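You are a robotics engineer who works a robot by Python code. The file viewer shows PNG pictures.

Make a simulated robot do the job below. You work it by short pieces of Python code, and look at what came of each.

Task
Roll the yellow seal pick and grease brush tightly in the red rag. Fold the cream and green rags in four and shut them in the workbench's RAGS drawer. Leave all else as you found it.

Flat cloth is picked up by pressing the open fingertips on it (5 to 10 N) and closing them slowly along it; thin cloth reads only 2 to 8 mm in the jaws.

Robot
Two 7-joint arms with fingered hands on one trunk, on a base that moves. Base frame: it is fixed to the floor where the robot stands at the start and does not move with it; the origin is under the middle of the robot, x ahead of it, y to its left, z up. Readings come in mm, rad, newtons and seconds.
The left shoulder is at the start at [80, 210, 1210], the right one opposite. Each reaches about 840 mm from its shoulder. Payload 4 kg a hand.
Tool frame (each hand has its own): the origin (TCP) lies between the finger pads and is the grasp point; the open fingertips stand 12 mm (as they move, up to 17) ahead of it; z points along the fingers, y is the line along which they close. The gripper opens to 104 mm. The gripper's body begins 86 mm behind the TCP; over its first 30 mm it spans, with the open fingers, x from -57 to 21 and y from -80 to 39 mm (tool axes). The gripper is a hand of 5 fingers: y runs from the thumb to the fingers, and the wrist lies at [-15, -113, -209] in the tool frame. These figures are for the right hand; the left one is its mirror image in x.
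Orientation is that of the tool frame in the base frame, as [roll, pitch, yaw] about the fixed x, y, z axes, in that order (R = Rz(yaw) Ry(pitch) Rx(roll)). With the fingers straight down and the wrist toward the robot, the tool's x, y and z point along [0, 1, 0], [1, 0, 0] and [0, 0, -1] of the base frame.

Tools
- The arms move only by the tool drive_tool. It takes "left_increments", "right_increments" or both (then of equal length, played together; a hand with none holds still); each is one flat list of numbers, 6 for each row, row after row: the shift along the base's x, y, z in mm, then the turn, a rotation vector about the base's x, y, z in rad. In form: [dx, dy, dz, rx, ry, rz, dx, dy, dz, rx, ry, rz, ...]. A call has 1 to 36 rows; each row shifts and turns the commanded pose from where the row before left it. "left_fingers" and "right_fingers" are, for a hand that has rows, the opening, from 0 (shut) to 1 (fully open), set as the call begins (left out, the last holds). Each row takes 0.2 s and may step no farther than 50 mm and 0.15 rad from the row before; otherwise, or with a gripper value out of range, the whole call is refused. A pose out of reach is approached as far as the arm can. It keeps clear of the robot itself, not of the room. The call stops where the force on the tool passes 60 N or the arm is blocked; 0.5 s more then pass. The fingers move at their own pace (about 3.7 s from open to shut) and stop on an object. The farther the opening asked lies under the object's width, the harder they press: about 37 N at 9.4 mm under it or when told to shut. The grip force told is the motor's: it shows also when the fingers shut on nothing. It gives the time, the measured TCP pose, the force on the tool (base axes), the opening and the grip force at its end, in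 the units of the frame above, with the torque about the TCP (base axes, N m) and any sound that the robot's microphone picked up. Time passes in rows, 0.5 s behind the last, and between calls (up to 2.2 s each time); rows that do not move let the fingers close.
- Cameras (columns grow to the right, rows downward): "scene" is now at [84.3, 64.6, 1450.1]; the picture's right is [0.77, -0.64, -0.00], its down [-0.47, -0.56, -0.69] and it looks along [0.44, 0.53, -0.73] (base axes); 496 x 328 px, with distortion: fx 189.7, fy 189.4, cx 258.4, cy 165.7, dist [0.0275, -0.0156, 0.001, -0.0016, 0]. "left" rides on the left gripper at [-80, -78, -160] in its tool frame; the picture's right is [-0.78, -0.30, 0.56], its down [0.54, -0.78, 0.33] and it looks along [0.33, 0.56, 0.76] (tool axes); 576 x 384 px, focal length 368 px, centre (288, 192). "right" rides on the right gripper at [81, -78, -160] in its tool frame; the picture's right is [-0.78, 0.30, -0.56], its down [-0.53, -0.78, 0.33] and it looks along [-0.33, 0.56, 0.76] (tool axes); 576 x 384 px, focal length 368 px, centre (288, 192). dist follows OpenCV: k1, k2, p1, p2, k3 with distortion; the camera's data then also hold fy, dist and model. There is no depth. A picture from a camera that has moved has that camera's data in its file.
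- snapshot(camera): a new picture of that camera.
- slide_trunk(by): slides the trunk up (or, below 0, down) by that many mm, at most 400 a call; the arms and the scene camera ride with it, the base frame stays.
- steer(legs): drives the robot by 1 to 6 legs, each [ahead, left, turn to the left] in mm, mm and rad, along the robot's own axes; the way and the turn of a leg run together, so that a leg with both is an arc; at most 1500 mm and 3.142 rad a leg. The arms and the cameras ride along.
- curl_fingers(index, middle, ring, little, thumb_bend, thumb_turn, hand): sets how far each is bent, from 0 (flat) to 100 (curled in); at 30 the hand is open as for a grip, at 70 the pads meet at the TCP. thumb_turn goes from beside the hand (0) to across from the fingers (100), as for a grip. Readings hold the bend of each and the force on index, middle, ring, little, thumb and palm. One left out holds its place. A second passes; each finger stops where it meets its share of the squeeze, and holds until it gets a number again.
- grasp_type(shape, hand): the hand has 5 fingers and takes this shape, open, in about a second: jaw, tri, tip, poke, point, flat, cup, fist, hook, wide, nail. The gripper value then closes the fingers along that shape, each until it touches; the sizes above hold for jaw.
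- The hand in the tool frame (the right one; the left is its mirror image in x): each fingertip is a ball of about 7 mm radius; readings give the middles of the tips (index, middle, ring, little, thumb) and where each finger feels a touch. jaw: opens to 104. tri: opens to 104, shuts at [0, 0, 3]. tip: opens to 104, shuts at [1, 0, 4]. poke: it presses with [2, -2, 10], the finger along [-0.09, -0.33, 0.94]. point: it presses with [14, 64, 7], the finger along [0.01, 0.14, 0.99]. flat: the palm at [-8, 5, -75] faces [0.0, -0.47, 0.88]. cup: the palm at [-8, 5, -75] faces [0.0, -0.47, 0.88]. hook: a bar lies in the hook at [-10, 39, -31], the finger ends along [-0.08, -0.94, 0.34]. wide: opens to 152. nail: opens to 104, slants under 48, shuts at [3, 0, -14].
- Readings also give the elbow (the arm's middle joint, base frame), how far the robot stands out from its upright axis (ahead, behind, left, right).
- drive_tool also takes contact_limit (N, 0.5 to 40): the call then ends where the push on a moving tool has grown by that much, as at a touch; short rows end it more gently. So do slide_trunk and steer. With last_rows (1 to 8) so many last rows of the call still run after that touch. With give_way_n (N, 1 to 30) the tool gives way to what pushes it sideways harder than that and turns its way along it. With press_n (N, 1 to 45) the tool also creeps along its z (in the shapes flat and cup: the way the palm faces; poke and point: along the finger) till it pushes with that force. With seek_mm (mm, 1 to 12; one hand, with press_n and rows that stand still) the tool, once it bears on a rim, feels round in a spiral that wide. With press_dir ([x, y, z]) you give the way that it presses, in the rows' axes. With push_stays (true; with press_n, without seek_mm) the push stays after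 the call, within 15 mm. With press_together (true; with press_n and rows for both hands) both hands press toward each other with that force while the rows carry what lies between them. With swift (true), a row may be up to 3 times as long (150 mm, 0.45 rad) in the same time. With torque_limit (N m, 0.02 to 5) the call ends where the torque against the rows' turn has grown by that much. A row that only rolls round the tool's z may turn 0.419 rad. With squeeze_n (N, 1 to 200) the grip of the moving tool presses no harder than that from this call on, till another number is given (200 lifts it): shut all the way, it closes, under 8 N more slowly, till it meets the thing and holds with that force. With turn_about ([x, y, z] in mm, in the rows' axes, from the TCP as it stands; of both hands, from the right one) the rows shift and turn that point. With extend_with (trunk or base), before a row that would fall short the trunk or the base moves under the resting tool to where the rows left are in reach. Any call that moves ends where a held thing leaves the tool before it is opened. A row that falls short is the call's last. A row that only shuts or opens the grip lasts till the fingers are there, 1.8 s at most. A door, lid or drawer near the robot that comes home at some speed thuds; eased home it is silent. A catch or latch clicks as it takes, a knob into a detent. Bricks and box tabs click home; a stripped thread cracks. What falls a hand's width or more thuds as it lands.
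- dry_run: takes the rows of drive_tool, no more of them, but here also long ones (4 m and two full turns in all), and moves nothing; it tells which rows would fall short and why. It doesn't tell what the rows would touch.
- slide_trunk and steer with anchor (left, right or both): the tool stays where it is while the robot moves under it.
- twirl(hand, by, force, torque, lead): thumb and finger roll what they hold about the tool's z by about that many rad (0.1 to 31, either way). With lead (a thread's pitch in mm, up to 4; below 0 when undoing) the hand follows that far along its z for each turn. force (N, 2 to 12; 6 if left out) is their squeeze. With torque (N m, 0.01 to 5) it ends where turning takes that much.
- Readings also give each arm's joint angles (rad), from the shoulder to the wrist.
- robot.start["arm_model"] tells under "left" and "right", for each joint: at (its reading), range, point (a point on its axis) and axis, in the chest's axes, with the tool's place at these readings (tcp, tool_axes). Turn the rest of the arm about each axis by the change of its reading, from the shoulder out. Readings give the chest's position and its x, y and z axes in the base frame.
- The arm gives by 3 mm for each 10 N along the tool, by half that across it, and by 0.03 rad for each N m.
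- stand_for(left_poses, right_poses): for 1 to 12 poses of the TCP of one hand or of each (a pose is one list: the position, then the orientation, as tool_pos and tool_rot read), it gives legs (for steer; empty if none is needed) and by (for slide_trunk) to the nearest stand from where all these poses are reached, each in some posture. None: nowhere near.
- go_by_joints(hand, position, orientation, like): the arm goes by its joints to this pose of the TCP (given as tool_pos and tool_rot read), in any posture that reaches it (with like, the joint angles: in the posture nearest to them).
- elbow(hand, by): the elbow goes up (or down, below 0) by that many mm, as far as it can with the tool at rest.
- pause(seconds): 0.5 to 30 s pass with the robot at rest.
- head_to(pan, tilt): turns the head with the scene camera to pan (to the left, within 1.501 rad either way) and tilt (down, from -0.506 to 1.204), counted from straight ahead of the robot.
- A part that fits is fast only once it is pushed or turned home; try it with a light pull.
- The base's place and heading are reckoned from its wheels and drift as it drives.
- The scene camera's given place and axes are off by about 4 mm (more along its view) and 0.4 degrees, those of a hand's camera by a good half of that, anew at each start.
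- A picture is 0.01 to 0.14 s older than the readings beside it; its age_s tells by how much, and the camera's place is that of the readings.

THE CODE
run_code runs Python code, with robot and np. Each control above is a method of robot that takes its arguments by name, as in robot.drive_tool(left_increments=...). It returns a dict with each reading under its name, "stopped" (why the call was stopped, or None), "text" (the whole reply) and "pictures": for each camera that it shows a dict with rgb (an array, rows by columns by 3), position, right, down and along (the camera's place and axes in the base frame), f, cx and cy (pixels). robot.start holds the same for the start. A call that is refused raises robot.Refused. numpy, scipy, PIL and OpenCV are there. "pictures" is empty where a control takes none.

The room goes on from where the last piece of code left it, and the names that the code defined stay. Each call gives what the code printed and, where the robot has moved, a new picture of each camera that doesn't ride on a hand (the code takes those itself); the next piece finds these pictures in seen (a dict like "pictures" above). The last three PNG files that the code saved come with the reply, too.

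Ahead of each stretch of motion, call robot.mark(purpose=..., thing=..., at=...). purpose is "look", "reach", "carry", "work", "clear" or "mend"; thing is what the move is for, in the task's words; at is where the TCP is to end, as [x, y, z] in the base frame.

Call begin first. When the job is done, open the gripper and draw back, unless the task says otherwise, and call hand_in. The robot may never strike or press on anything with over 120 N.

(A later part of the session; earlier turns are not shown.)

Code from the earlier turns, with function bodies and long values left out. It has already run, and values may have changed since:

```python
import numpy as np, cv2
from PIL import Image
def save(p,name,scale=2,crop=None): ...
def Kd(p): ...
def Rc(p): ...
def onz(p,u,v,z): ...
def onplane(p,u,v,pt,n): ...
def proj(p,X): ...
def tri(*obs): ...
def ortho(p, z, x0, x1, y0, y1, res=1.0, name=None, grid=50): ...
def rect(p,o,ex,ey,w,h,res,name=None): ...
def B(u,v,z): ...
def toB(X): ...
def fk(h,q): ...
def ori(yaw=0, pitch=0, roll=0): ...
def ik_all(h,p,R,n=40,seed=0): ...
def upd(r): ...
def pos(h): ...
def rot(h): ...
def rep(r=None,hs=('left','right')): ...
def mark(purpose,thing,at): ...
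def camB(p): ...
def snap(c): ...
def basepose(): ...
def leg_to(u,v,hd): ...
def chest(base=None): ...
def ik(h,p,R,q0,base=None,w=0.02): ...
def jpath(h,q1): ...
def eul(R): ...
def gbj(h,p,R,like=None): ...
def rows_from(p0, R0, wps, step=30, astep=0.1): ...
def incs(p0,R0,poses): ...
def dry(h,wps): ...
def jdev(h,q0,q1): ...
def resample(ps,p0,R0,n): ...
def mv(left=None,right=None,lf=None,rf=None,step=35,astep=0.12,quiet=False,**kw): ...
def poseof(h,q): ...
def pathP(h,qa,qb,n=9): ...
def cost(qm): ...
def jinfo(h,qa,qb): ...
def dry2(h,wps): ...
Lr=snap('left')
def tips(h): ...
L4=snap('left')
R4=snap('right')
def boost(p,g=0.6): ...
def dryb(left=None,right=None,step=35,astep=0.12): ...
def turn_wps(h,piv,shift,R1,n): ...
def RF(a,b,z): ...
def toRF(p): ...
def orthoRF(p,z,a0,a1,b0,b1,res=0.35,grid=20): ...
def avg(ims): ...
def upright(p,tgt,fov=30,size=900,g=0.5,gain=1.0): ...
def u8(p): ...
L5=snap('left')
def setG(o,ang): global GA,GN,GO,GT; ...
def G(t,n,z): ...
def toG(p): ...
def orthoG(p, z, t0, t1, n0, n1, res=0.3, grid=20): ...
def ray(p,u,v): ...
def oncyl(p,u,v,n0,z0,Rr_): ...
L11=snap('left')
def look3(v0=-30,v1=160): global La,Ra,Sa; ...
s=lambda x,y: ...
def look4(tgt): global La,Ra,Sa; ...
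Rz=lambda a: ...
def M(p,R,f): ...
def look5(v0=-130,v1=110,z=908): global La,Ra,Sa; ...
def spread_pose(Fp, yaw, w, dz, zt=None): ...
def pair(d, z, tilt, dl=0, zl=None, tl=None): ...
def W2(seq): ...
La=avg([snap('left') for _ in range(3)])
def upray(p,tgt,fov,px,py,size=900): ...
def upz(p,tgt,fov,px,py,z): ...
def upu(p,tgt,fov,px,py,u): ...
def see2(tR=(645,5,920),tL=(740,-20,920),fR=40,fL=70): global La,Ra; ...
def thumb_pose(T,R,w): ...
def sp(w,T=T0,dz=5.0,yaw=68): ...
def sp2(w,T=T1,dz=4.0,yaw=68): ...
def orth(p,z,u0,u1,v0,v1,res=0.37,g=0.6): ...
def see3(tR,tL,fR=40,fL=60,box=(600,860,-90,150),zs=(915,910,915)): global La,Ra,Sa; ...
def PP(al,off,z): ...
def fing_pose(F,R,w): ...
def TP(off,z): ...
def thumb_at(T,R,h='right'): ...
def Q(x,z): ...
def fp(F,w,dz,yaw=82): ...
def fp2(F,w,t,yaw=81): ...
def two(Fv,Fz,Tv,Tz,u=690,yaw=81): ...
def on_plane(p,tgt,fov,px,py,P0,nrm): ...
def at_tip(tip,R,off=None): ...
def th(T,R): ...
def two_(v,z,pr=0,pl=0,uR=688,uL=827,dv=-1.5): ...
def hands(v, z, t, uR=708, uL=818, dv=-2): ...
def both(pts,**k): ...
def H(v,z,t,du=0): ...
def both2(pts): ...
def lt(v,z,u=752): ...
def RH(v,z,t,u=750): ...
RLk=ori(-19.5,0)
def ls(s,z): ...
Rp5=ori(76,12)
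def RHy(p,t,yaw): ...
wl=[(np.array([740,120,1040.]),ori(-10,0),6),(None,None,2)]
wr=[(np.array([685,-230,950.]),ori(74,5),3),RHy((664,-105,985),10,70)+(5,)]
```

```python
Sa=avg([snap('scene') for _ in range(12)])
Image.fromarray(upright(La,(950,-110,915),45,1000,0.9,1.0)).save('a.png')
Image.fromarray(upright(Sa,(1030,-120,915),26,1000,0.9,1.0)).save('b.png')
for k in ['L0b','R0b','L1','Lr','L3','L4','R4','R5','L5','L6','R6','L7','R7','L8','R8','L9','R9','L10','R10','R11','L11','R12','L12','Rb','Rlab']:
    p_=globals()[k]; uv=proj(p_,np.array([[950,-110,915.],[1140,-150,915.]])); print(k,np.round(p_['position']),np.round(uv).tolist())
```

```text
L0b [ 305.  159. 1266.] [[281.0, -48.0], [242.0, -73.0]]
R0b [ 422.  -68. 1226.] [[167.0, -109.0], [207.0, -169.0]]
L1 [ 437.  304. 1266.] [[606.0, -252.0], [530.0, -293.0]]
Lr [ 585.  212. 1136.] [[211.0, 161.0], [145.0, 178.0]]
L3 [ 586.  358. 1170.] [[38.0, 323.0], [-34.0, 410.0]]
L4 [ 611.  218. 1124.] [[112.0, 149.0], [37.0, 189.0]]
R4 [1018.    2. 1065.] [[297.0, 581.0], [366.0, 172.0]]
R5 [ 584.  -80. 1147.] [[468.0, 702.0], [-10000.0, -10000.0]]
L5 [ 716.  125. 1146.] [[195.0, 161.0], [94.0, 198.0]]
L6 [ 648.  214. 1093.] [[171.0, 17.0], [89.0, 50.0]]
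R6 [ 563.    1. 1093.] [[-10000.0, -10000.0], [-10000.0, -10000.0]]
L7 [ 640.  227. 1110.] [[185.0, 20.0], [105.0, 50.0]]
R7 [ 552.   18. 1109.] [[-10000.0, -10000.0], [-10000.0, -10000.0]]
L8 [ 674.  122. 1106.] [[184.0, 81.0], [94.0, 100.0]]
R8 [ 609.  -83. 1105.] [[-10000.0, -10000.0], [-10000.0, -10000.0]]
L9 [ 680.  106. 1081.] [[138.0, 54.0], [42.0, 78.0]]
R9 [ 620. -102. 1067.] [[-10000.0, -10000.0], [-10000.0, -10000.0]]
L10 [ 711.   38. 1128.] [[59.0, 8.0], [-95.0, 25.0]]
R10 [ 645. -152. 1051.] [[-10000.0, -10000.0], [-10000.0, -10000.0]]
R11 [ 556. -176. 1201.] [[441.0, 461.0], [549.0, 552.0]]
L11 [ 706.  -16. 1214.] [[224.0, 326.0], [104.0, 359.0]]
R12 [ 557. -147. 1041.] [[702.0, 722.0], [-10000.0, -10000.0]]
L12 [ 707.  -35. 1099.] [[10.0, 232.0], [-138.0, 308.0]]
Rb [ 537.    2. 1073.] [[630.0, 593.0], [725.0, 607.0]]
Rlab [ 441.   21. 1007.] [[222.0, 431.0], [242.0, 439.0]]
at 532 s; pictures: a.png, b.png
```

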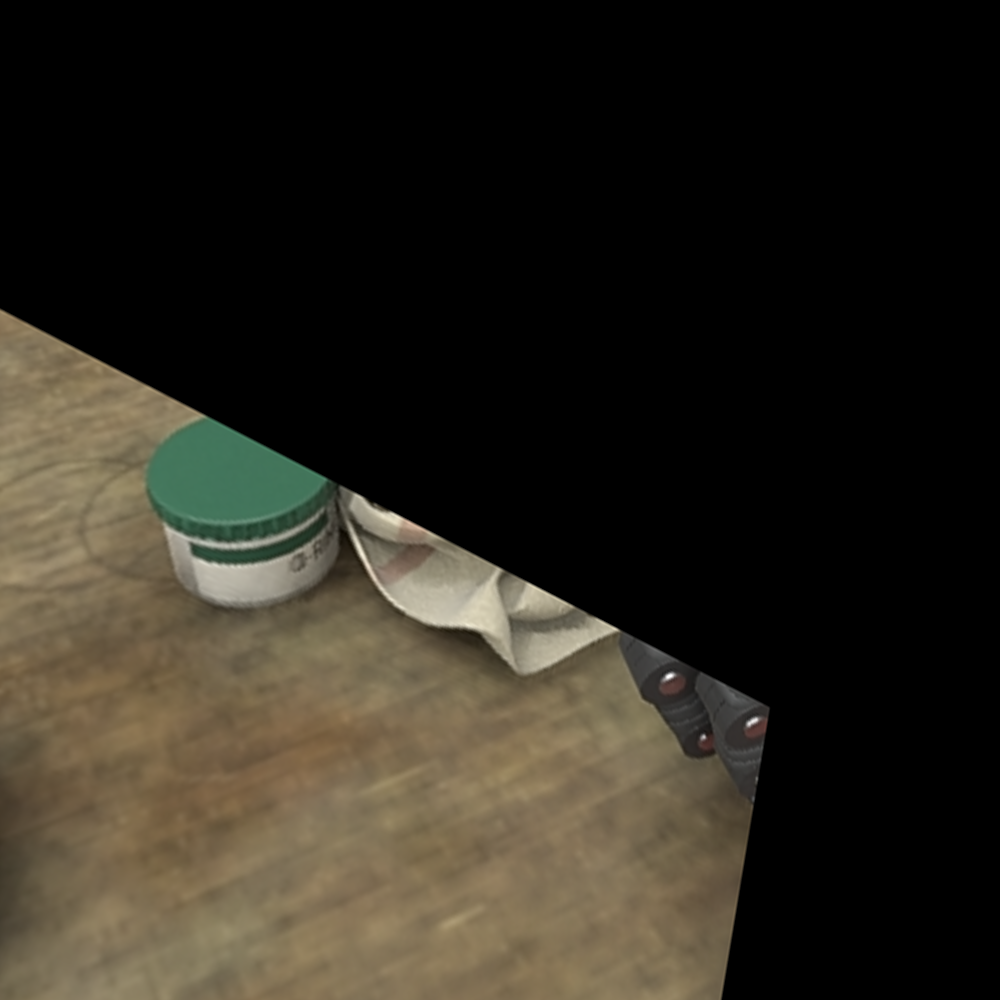

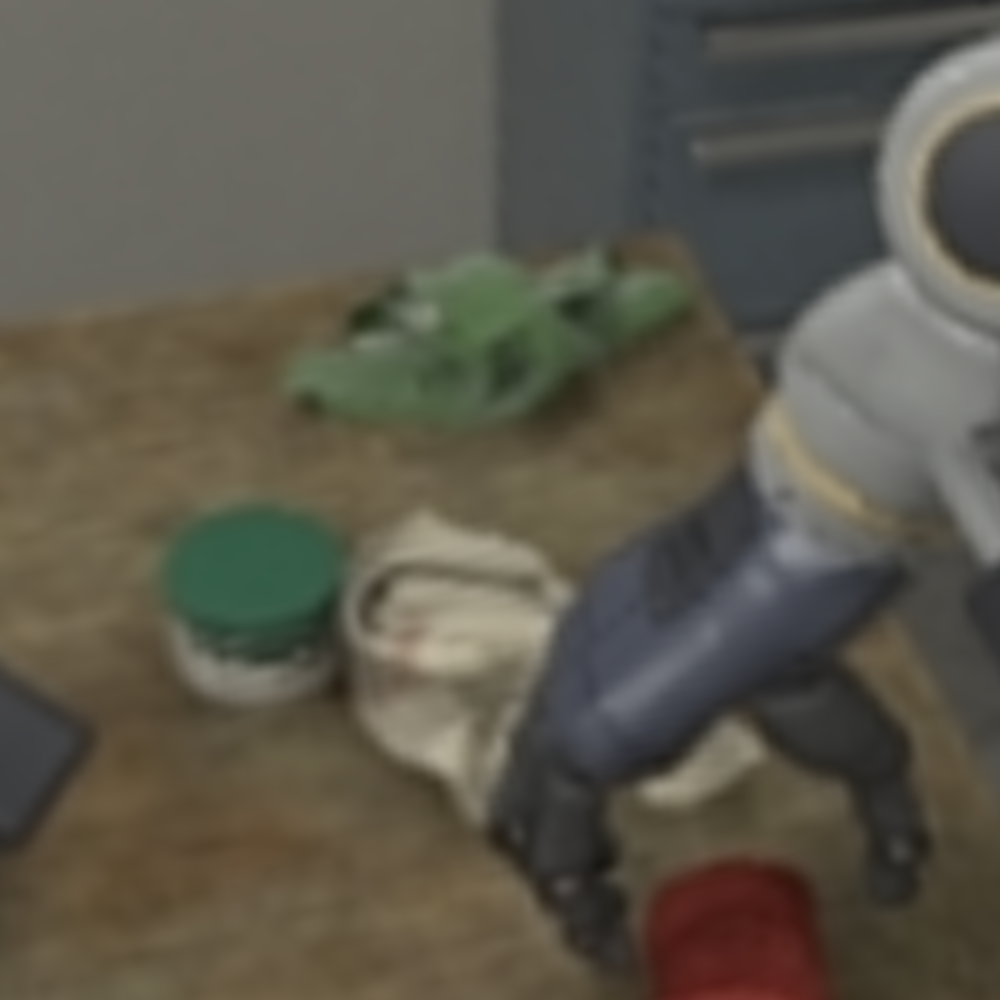

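```python
w=[(np.array([820,-150,1000.]),ori(45,-5),5),(np.array([865,-160,1015.]),ori(0,0),7)]
dry('right',w)
mark('reach','cream rag',(880,-170,915))
r=mv(right=w,rf=0.3)
Rc=avg([snap('right') for _ in range(4)])
Image.fromarray(upright(Rc,(940,-115,915),50,1000,0.9,1.0)).save('a.png')
Image.fromarray(np.hstack([orth(Rc,905,840,1060,-220,-20,res=0.25,g=0.9),orth(L11,905,840,1060,-220,-20,res=0.25,g=0.9)])).save('b.png')
Image.fromarray(upright(L11,(940,-115,915),36,1000,0.9,1.0)).save('c.png')
```

```text
12 every row is in reach
right fingertips at the last pose, as now bent (base frame): [[894.0, 204.0, 1010.0], [902.0, 189.0, 1010.0], [908.0, 173.0, 1014.0], [916.0, 160.0, 1026.0], [822.0, 168.0, 1011.0]]
right p [ 864.9 -160.3 1014.2] z [ 0. -0. -1.] y [1. 0. 0.] F [-0.6  0.5 -1.5] w 32.0 gf 0.0 ff [0.1, 0.1, 0.1, 0.0, 0.0, 0.0] elb [ 559. -406. 1263.] q [ 0.83  1.74 -1.68  1.66  1.2  -1.04  1.  ]
  > right joints allow a turn about the tool's z of: [2.443, -2.269]
Traceback (most recent call last):
  File "code234", line 6, in <module>
    Image.fromarray(upright(Rc,(940,-115,915),50,1000,0.9,1.0)).save('a.png')
                    ~~~~~~~^^^^^^^^^^^^^^^^^^^^^^^^^^^^^^^^^^^
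  File "code68", line 11, in upright
    uv=proj(p,X).astype(np.float32)
       ~~~~^^^^^
  File "code2", line 18, in proj
    c=(X-np.array(p['position']))@Rc(p).T
                                  ~~^^^
TypeError: 'dict' object is not callable
at 534 s; pictures: scene
```

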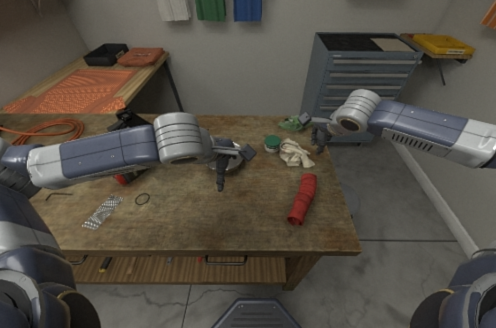

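```python
Rcr=Rc
def Rc(p): return np.array([p['right'],p['down'],p['along']])
print(pos('right'),pos('left'))
```

```text
[ 864.899 -160.283 1014.2  ] [ 739.489  119.94  1040.   ]
at 534 s; pictures: none, as the robot has not moved
```

```python
Ra=avg([snap('right') for _ in range(8)]);La=avg([snap('left') for _ in range(4)]);Sa=avg([snap('scene') for _ in range(8)])
Image.fromarray(upright(Ra,(945,-115,915),50,1000,0.9)).save('a.png')
Image.fromarray(upright(La,(945,-115,915),45,1000,0.9)).save('b.png')
Image.fromarray(cv2.resize(u8(Sa)['rgb'],None,fx=2.5,fy=2.5,interpolation=cv2.INTER_CUBIC)).save('c.png')
print(Ra['position'],La['position'],Sa['position'])
```

```text
[ 786.769  -79.754 1173.8  ] [ 648.017   55.11  1200.3  ] [ 406.637   34.189 1447.2  ]
at 534 s; pictures: a.png, b.png, c.png
```

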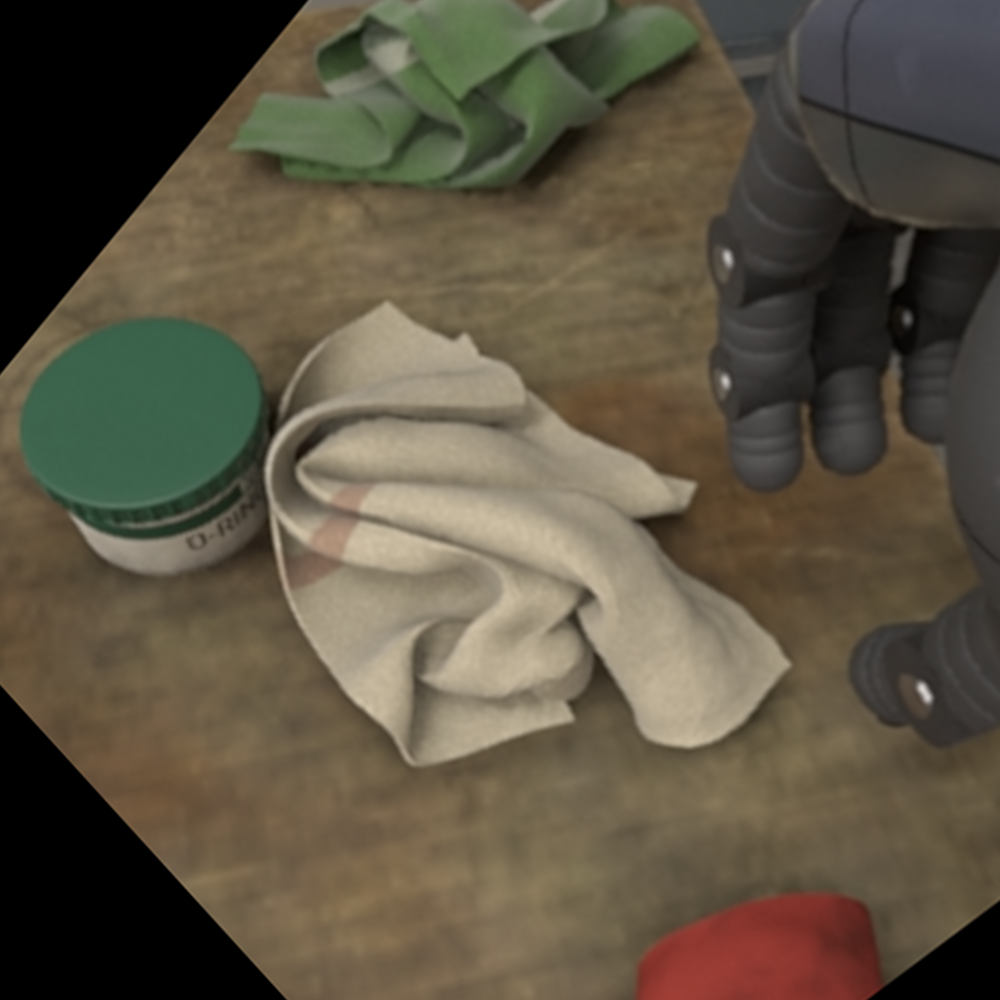

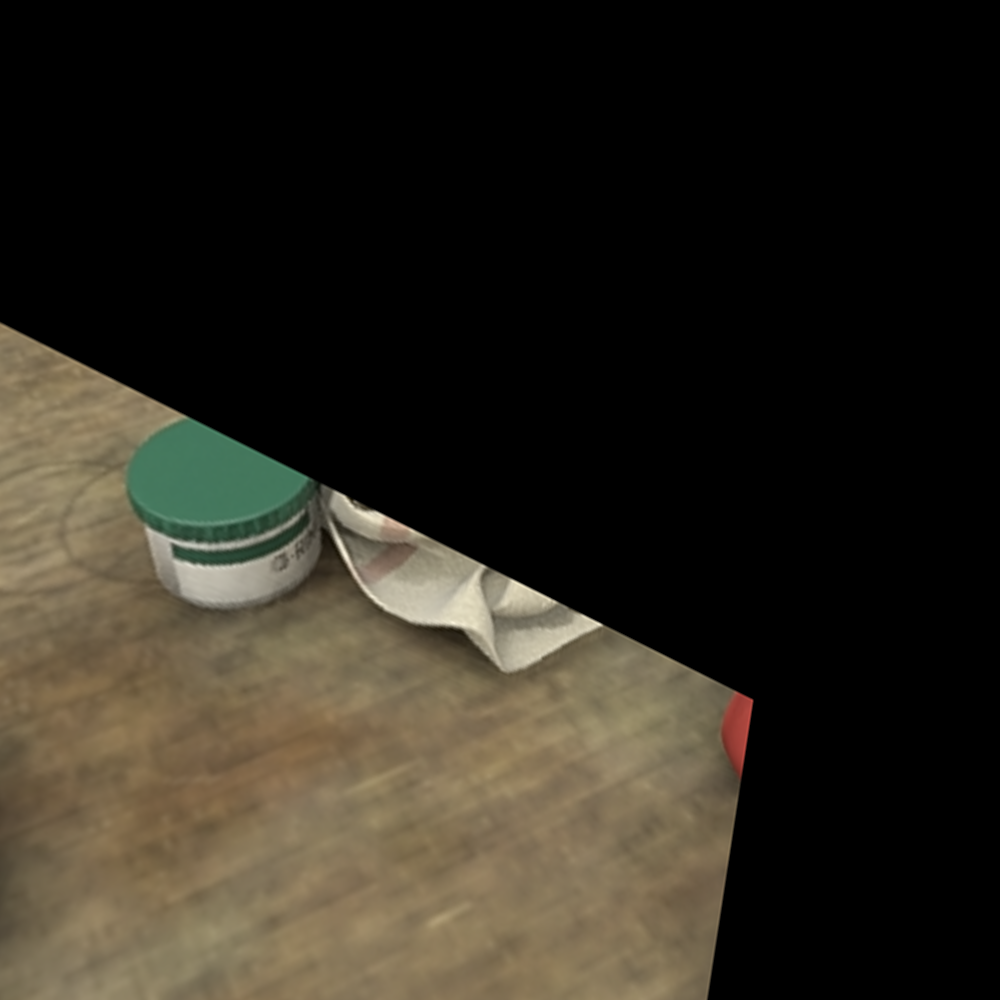

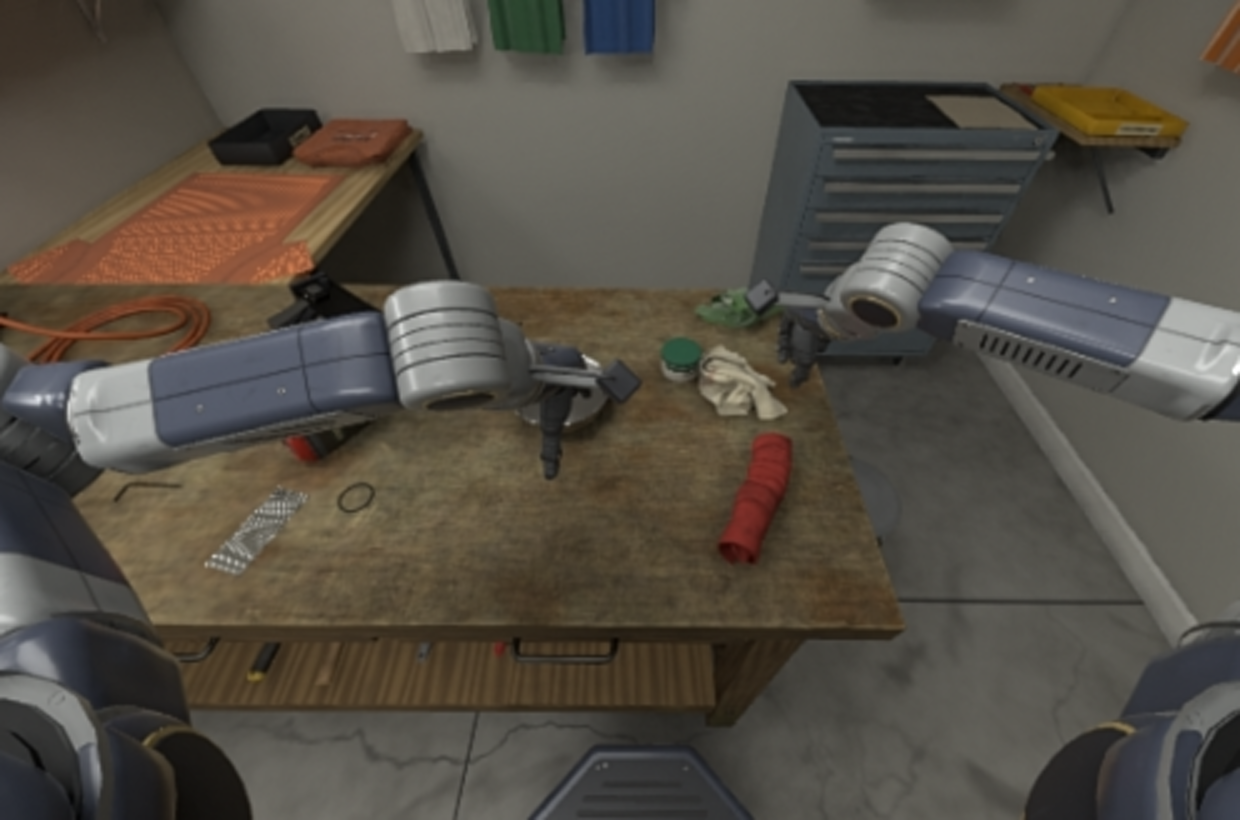

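```python
Rcr=Ra
Image.fromarray(upright(Rcr,(935,-115,915),30,1200,1.0,1.2)).save('a.png')
ims=[upright(p_,(945,-115,915),f,700,0.9,1.0) for p_,f in ((L11,30),(L5,30),(L4,30),(Lr,30))]
Image.fromarray(np.vstack([np.hstack(ims[:2]),np.hstack(ims[2:])])).save('b.png')
for p_ in (L11,L5,L4,Lr,R4): print(p_['position'])
Image.fromarray(orth(Rcr,905,840,1060,-220,-20,res=0.25,g=0.9)).save('c.png')
```

```text
[ 705.742  -15.885 1213.6  ]
[ 716.209  125.145 1146.3  ]
[ 610.544  218.378 1123.9  ]
[ 584.759  211.524 1136.1  ]
[1018.245    1.661 1064.9  ]
at 534 s; pictures: a.png, b.png, c.png
```

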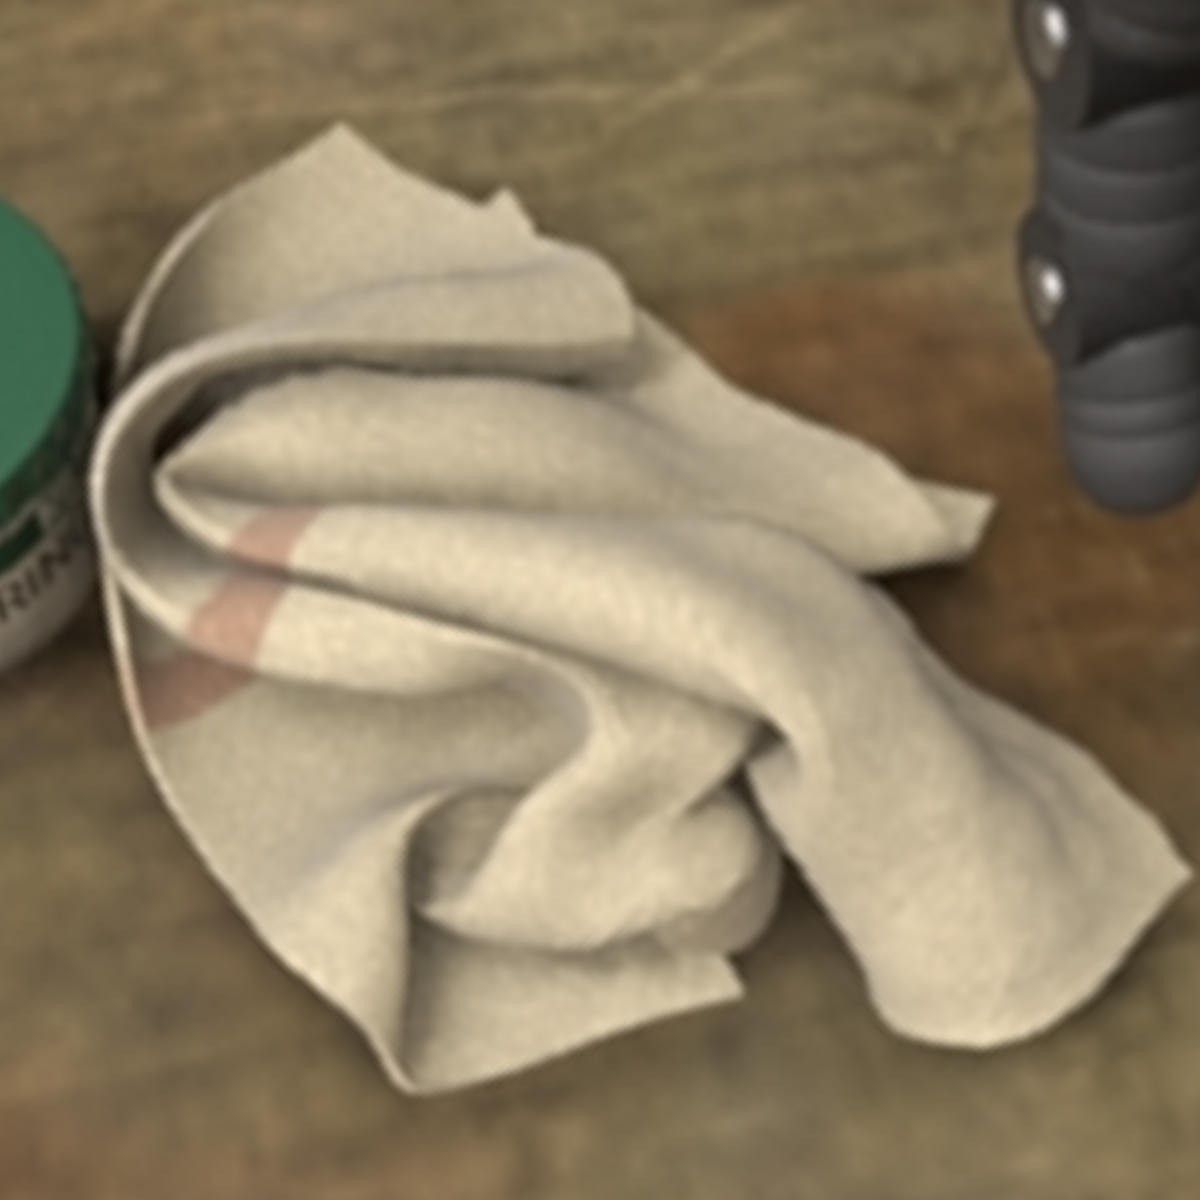

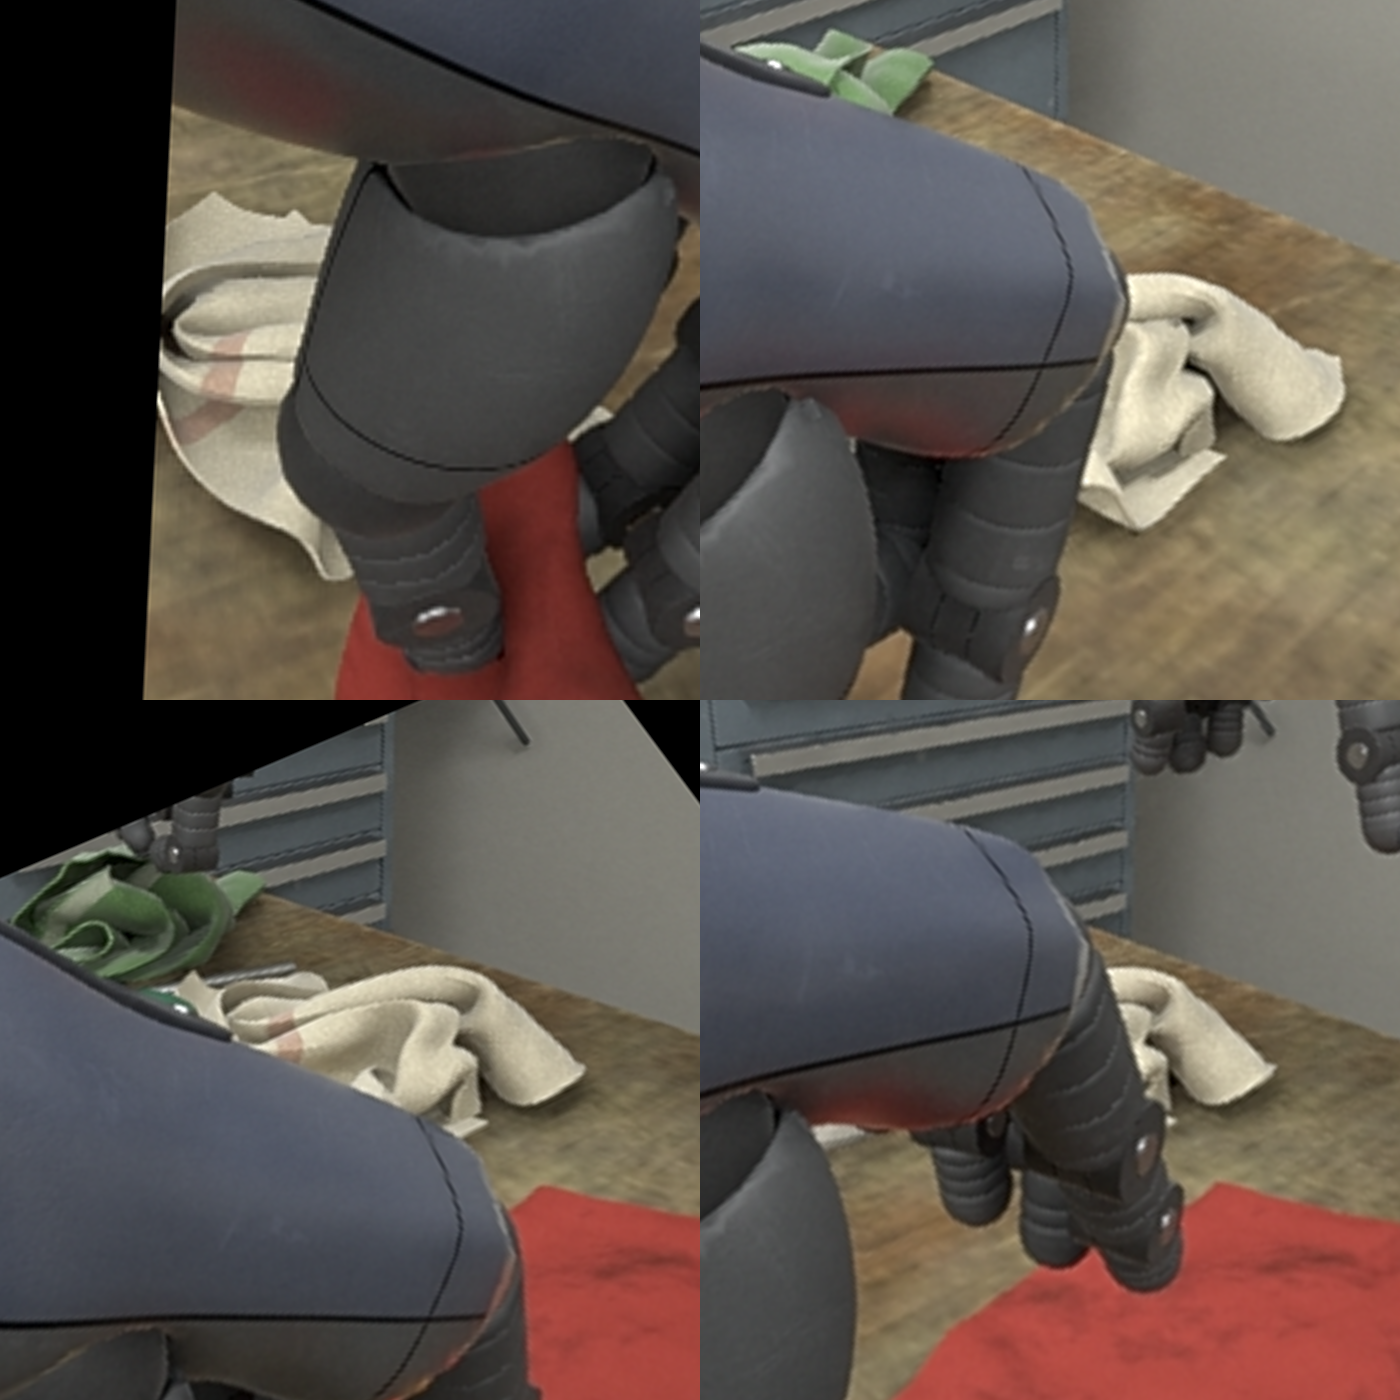

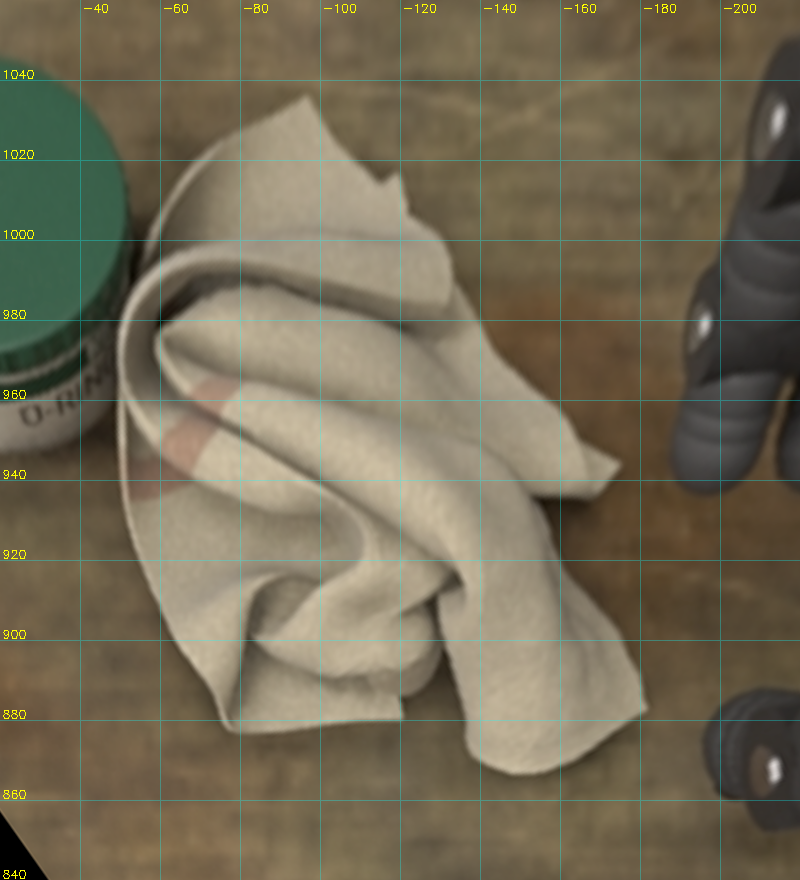

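```python
def tri_rays(rs):
    A_=np.zeros((3,3));b_=np.zeros(3)
    for o,r_ in rs:
        M=np.eye(3)-np.outer(r_,r_); A_+=M; b_+=M@o
    X=np.linalg.solve(A_,b_)
    return X.round(1),[round(float(np.linalg.norm((np.eye(3)-np.outer(r_,r_))@(X-o))),1) for o,r_ in rs]
t1=(935,-115,915); t2=(945,-115,915)
rr=lambda x,y: upray(Rcr,t1,30,x,y,1200)
print('B',tri_rays([rr(1190,875),upray(L4,t2,30,584,370,700),upray(Lr,t2,30,576,367,700),upray(L5,t2,30,641,356,700)]))
print('B lobe',tri_rays([rr(960,1047),upray(L4,t2,30,525,404,700),upray(Lr,t2,30,525,404,700),upray(L5,t2,30,585,440,700)]))
print('A',tri_rays([rr(742,995),upray(L4,t2,30,487,422,700),upray(L5,t2,30,525,457,700)]))
print('kink',tri_rays([rr(410,1090),upray(L11,t2,30,335,578,700),upray(L5,t2,30,435,530,700),upray(La,t2,45,508,670,1000)]))
print('D',tri_rays([rr(340,123),upray(L11,t2,30,216,193,700),upray(L4,t2,30,192,272,700)]))
print('ridge',tri_rays([rr(750,745),upray(L5,t2,30,490,320,700),upray(L4,t2,30,462,312,700)]))
```

```text
B (array([ 880.8, -181.5,  907.7]), [1.3, 2.4, 0.8, 1.7])
B lobe (array([ 872.1, -141.2,  906.4]), [6.3, 4.2, 1.9, 2.3])
A (array([ 880. , -120.9,  904.8]), [0.4, 0.9, 0.7])
kink (array([877.7, -79.5, 906.5]), [2.2, 3.3, 1.4, 0.3])
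D (array([1011.3,  -94.1,  933.2]), [1.2, 2.9, 4.1])
ridge (array([ 896.7, -123.6,  943. ]), [0.6, 1.7, 1.2])
at 534 s; pictures: none, as the robot has not moved
```

```python
mark('reach','cream rag',(885.5,-168,914))
upd(robot.grasp_type(shape='tip',hand='right'))
r=mv(right=[((880,-168,985),ori(35,0),7),((885.5,-168,952),ori(62,0),7)],rf=0.22)
print(tips('right').round(1))
Ra=avg([snap('right') for _ in range(6)])
Image.fromarray(upright(Ra,(890,-160,915),35,900,0.9)).save('a.png')
Image.fromarray(orth(Ra,908,840,960,-220,-100,res=0.2,g=0.9)).save('b.png')
```

```text
right p [ 884.7 -168.1  951.7] z [-0.  0. -1.] y [0.47 0.88 0.  ] F [-0.  -0.6  1.7] w 21.0 gf 0.2 ff [0.0, 0.1, 0.0, 0.1, 0.0, 0.0] elb [ 568. -400. 1161.] q [ 0.79  1.41 -1.51  1.15  1.86 -1.1  -0.84]
  > right joints allow a turn about the tool's z of: [3.491, -1.047]
[[ 892.9 -152.2  947.9]
 [ 892.2 -175.4  998.1]
 [ 903.6 -186.1 1007. ]
 [ 914.1 -193.7 1013.7]
 [ 875.7 -185.2  949.2]]
at 539 s; pictures: scene, a.png, b.png
```

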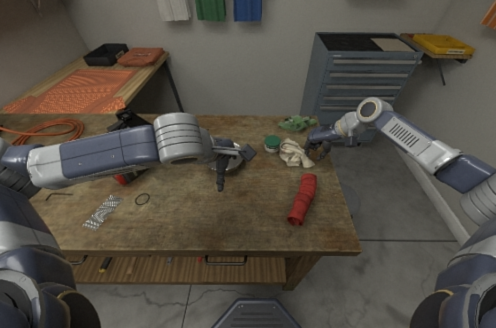

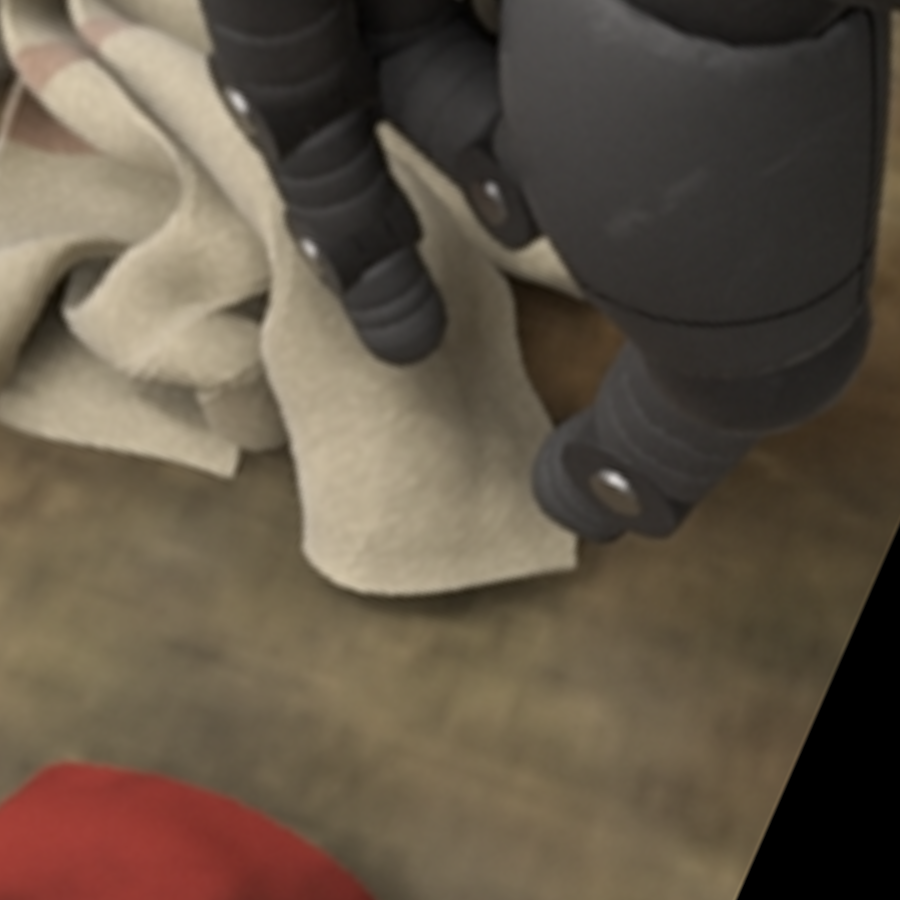

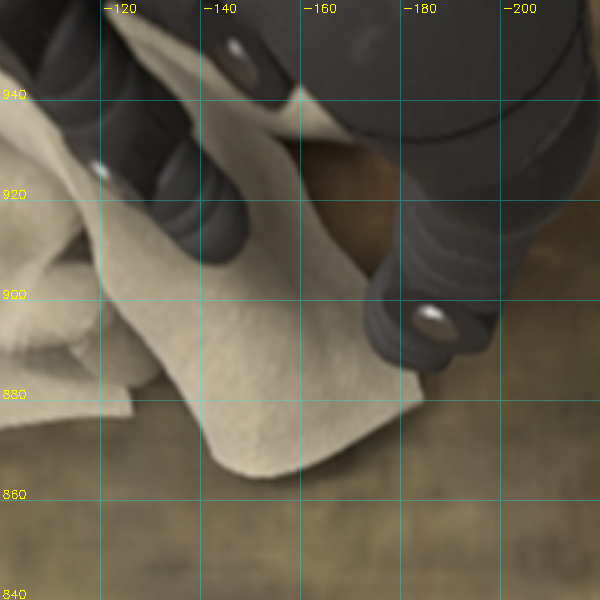

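```python
r=mv(right=[((887,-170.5,925),ori(62,0),2),((887,-170.5,913),None,3)],contact_limit=9)
print(tips('right').round(1)[[0,4]])
Ra0=avg([snap('right') for _ in range(4)])
Image.fromarray(upright(Ra0,(888,-165,912),35,900,0.9)).save('a.png')
```

```text
right p [ 886.9 -170.8  913.1] z [-0.  0. -1.] y [ 0.47  0.88 -0.  ] F [ 0.1 -0.5  2.6] w 21.0 gf 0.1 ff [0.1, 0.0, 0.0, 0.0, 0.0, 0.0] elb [ 568. -395. 1142.] q [ 0.78  1.34 -1.54  1.11  1.84 -1.05 -0.9 ]
  > right joints allow a turn about the tool's z of: [3.491, -1.047]
[[ 895.1 -155.   909.3]
 [ 877.9 -188.   910.6]]
at 541 s; pictures: scene, a.png
```

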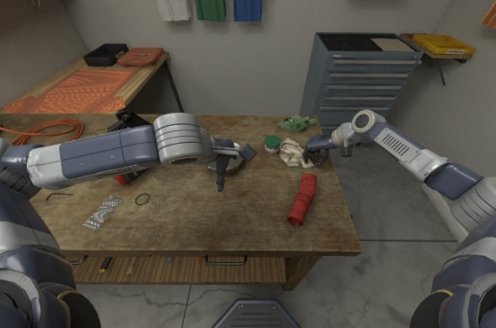

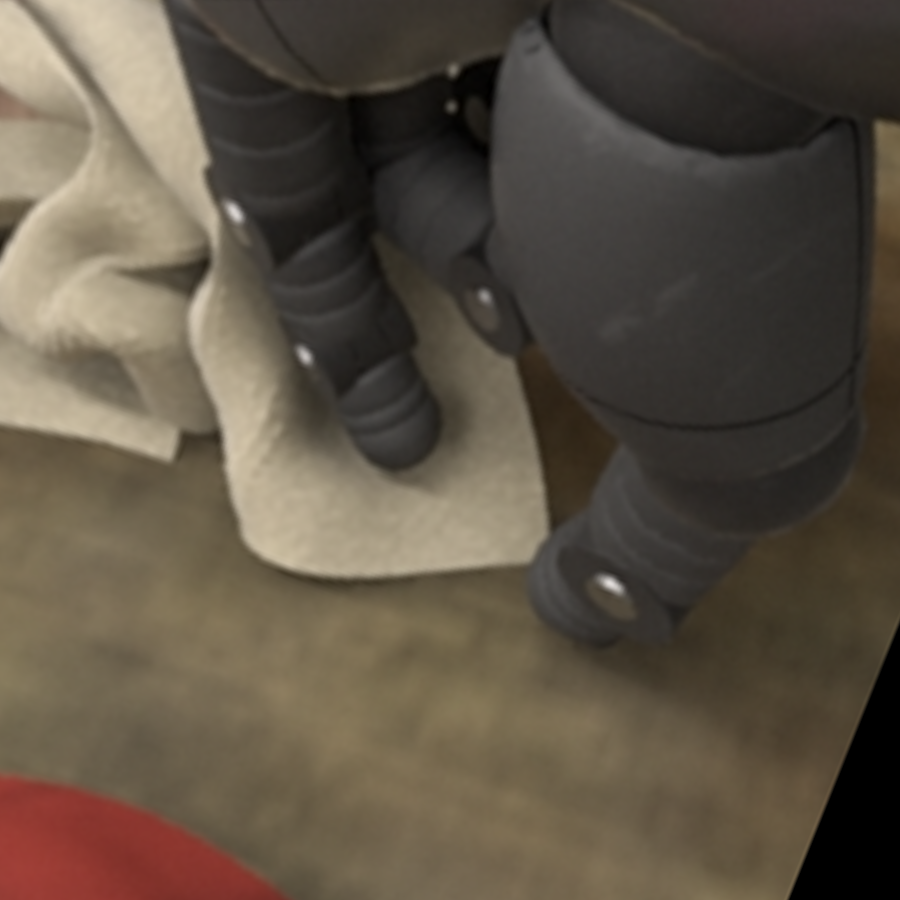

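```python
r=mv(right=[(None,None,8)],rf=0,press_n=5,squeeze_n=12)
print(tips('right').round(1)[[0,4]])
Ra0=avg([snap('right') for _ in range(4)])
Image.fromarray(upright(Ra0,(888,-165,912),35,900,0.9)).save('a.png')
```

```text
right p [ 886.9 -170.5  912.4] z [-0.  0. -1.] y [ 0.47  0.88 -0.  ] F [-0.2 -0.3  4.8] w 0.0 gf 12.9 ff [0.1, 0.0, 0.0, 0.0, 0.0, 0.0] elb [ 568. -395. 1141.] q [ 0.78  1.34 -1.54  1.11  1.84 -1.05 -0.9 ]
  > right joints allow a turn about the tool's z of: [3.491, -1.047]
[[ 885.5 -167.6  908.2]
 [ 884.8 -176.3  909.5]]
at 544 s; pictures: scene, a.png
```

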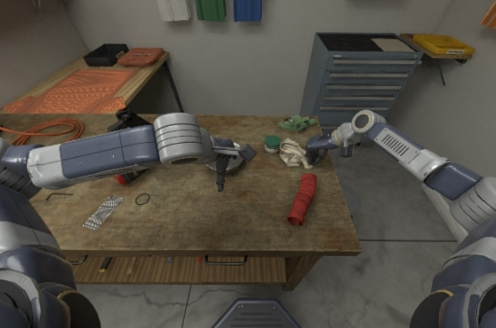

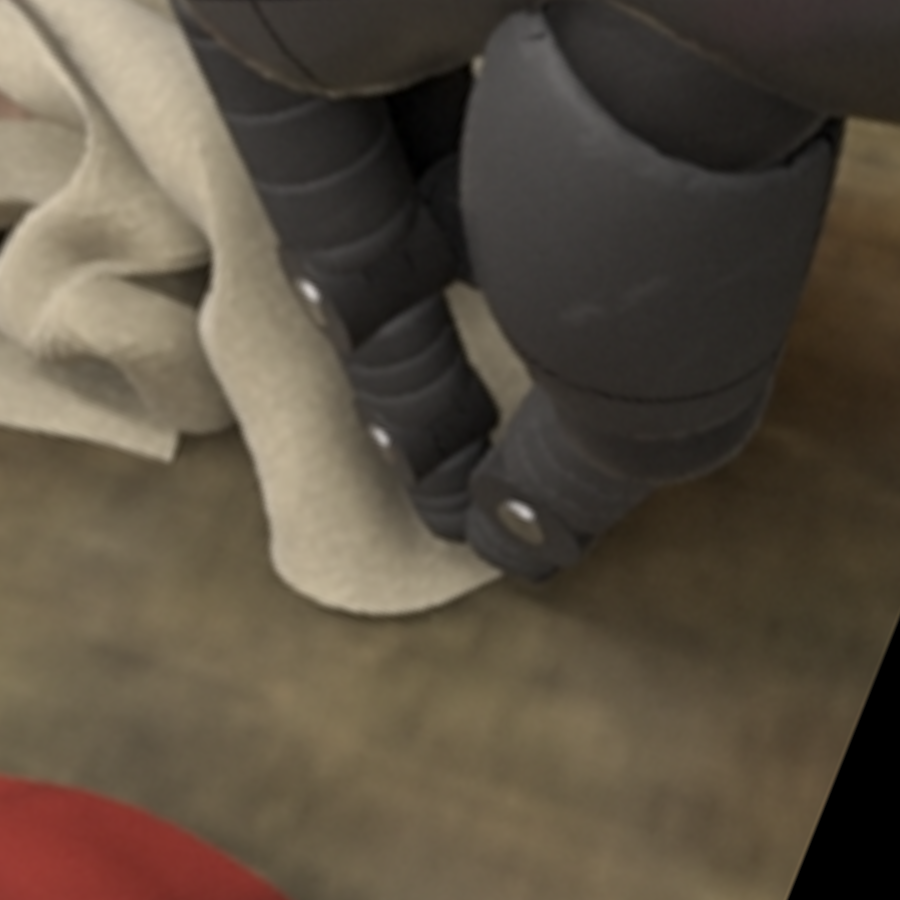

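```python
mark('mend','cream rag',(887,-170,912))
r=mv(right=[((887,-170.5,926),ori(62,2),2),((887,-170.5,928),None,3)],rf=0.2)
print(tips('right').round(1)[[0,4]])
Ra=avg([snap('right') for _ in range(6)]); Sa=avg([snap('scene') for _ in range(8)])
Image.fromarray(upright(Ra,(888,-170,912),35,900,0.9)).save('a.png')
Image.fromarray(np.hstack([orth(Ra,904,840,960,-220,-100,res=0.2,g=0.9),orth(Sa,904,840,960,-220,-100,res=0.2,g=0.9)])).save('b.png')
```

```text
right p [ 887.1 -171.1  927.5] z [ 0.02  0.03 -1.  ] y [0.47 0.88 0.03] F [ 1.4 -0.3 -0.5] w 21.6 gf 0.1 ff [0.1, 0.1, 0.0, 0.0, 0.1, 0.1] elb [ 562. -400. 1142.] q [ 0.81  1.34 -1.51  1.14  1.85 -1.05 -0.9 ]
  > right joints allow a turn about the tool's z of: [3.491, -1.047]
[[ 894.7 -156.2  923.9]
 [ 877.6 -188.3  923.2]]
at 545 s; pictures: scene, a.png, b.png
```

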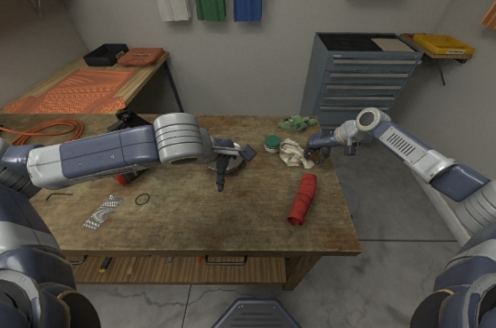

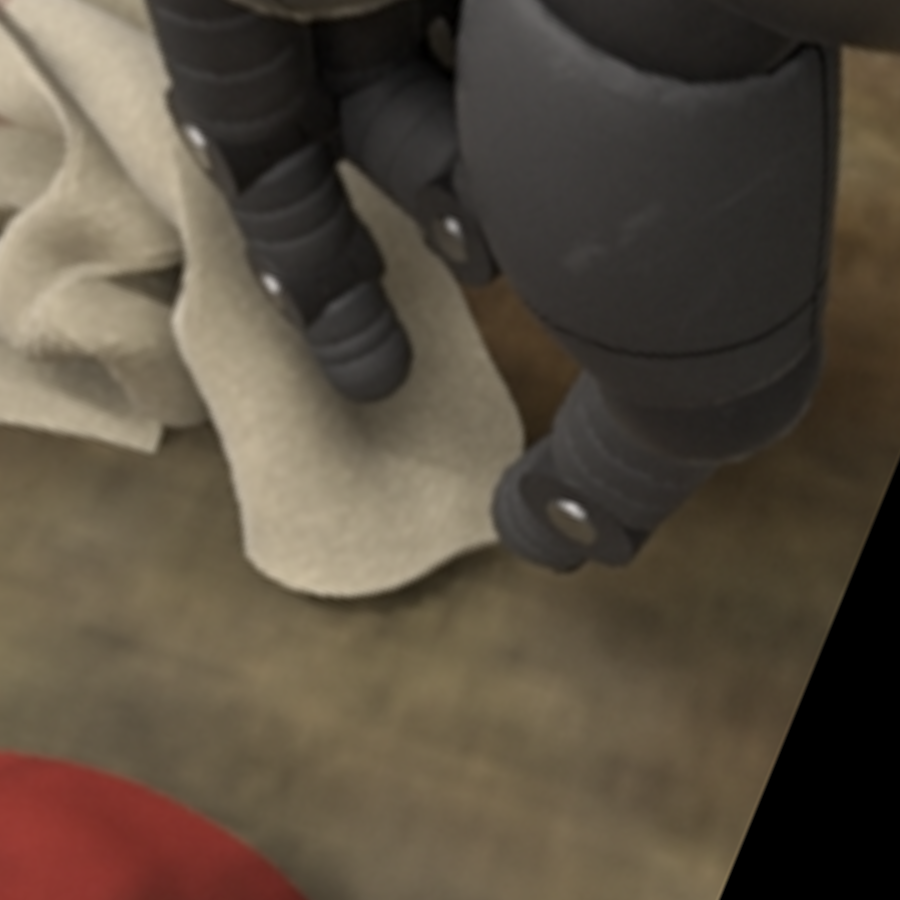

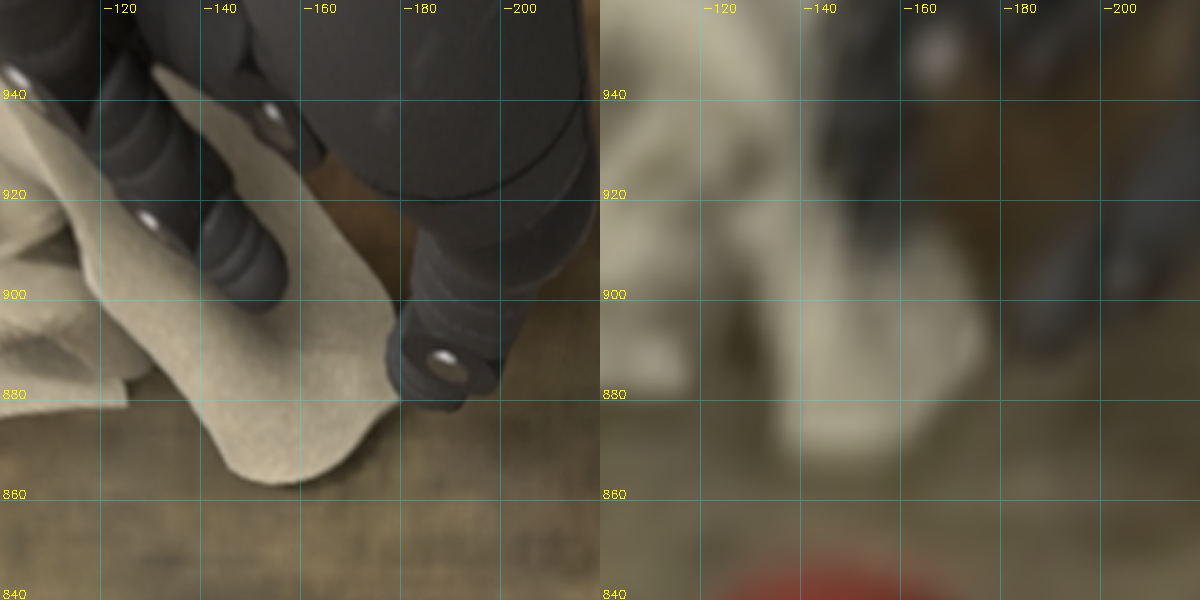

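```python
r=mv(right=[((892.5,-160,924),ori(58,1.5),2),((892.5,-160,913),None,3)],rf=0.17,contact_limit=9)
print(tips('right').round(1)[[0,4]])
Ra0=avg([snap('right') for _ in range(4)])
Image.fromarray(upright(Ra0,(888,-165,912),35,900,0.9)).save('a.png')
```

```text
right p [ 892.9 -159.6  912.7] z [ 0.01  0.03 -1.  ] y [0.53 0.85 0.03] F [ 1.4 -1.2  2.3] w 17.4 gf 0.0 ff [0.0, 0.0, 0.0, 0.0, 0.1, 0.0] elb [ 566. -394. 1136.] q [ 0.78  1.32 -1.53  1.14  1.8  -0.99 -0.8 ]
  > right joints allow a turn about the tool's z of: [3.316, -1.047]
[[ 901.5 -146.3  910. ]
 [ 883.8 -174.4  908.7]]
at 547 s; pictures: scene, a.png
```

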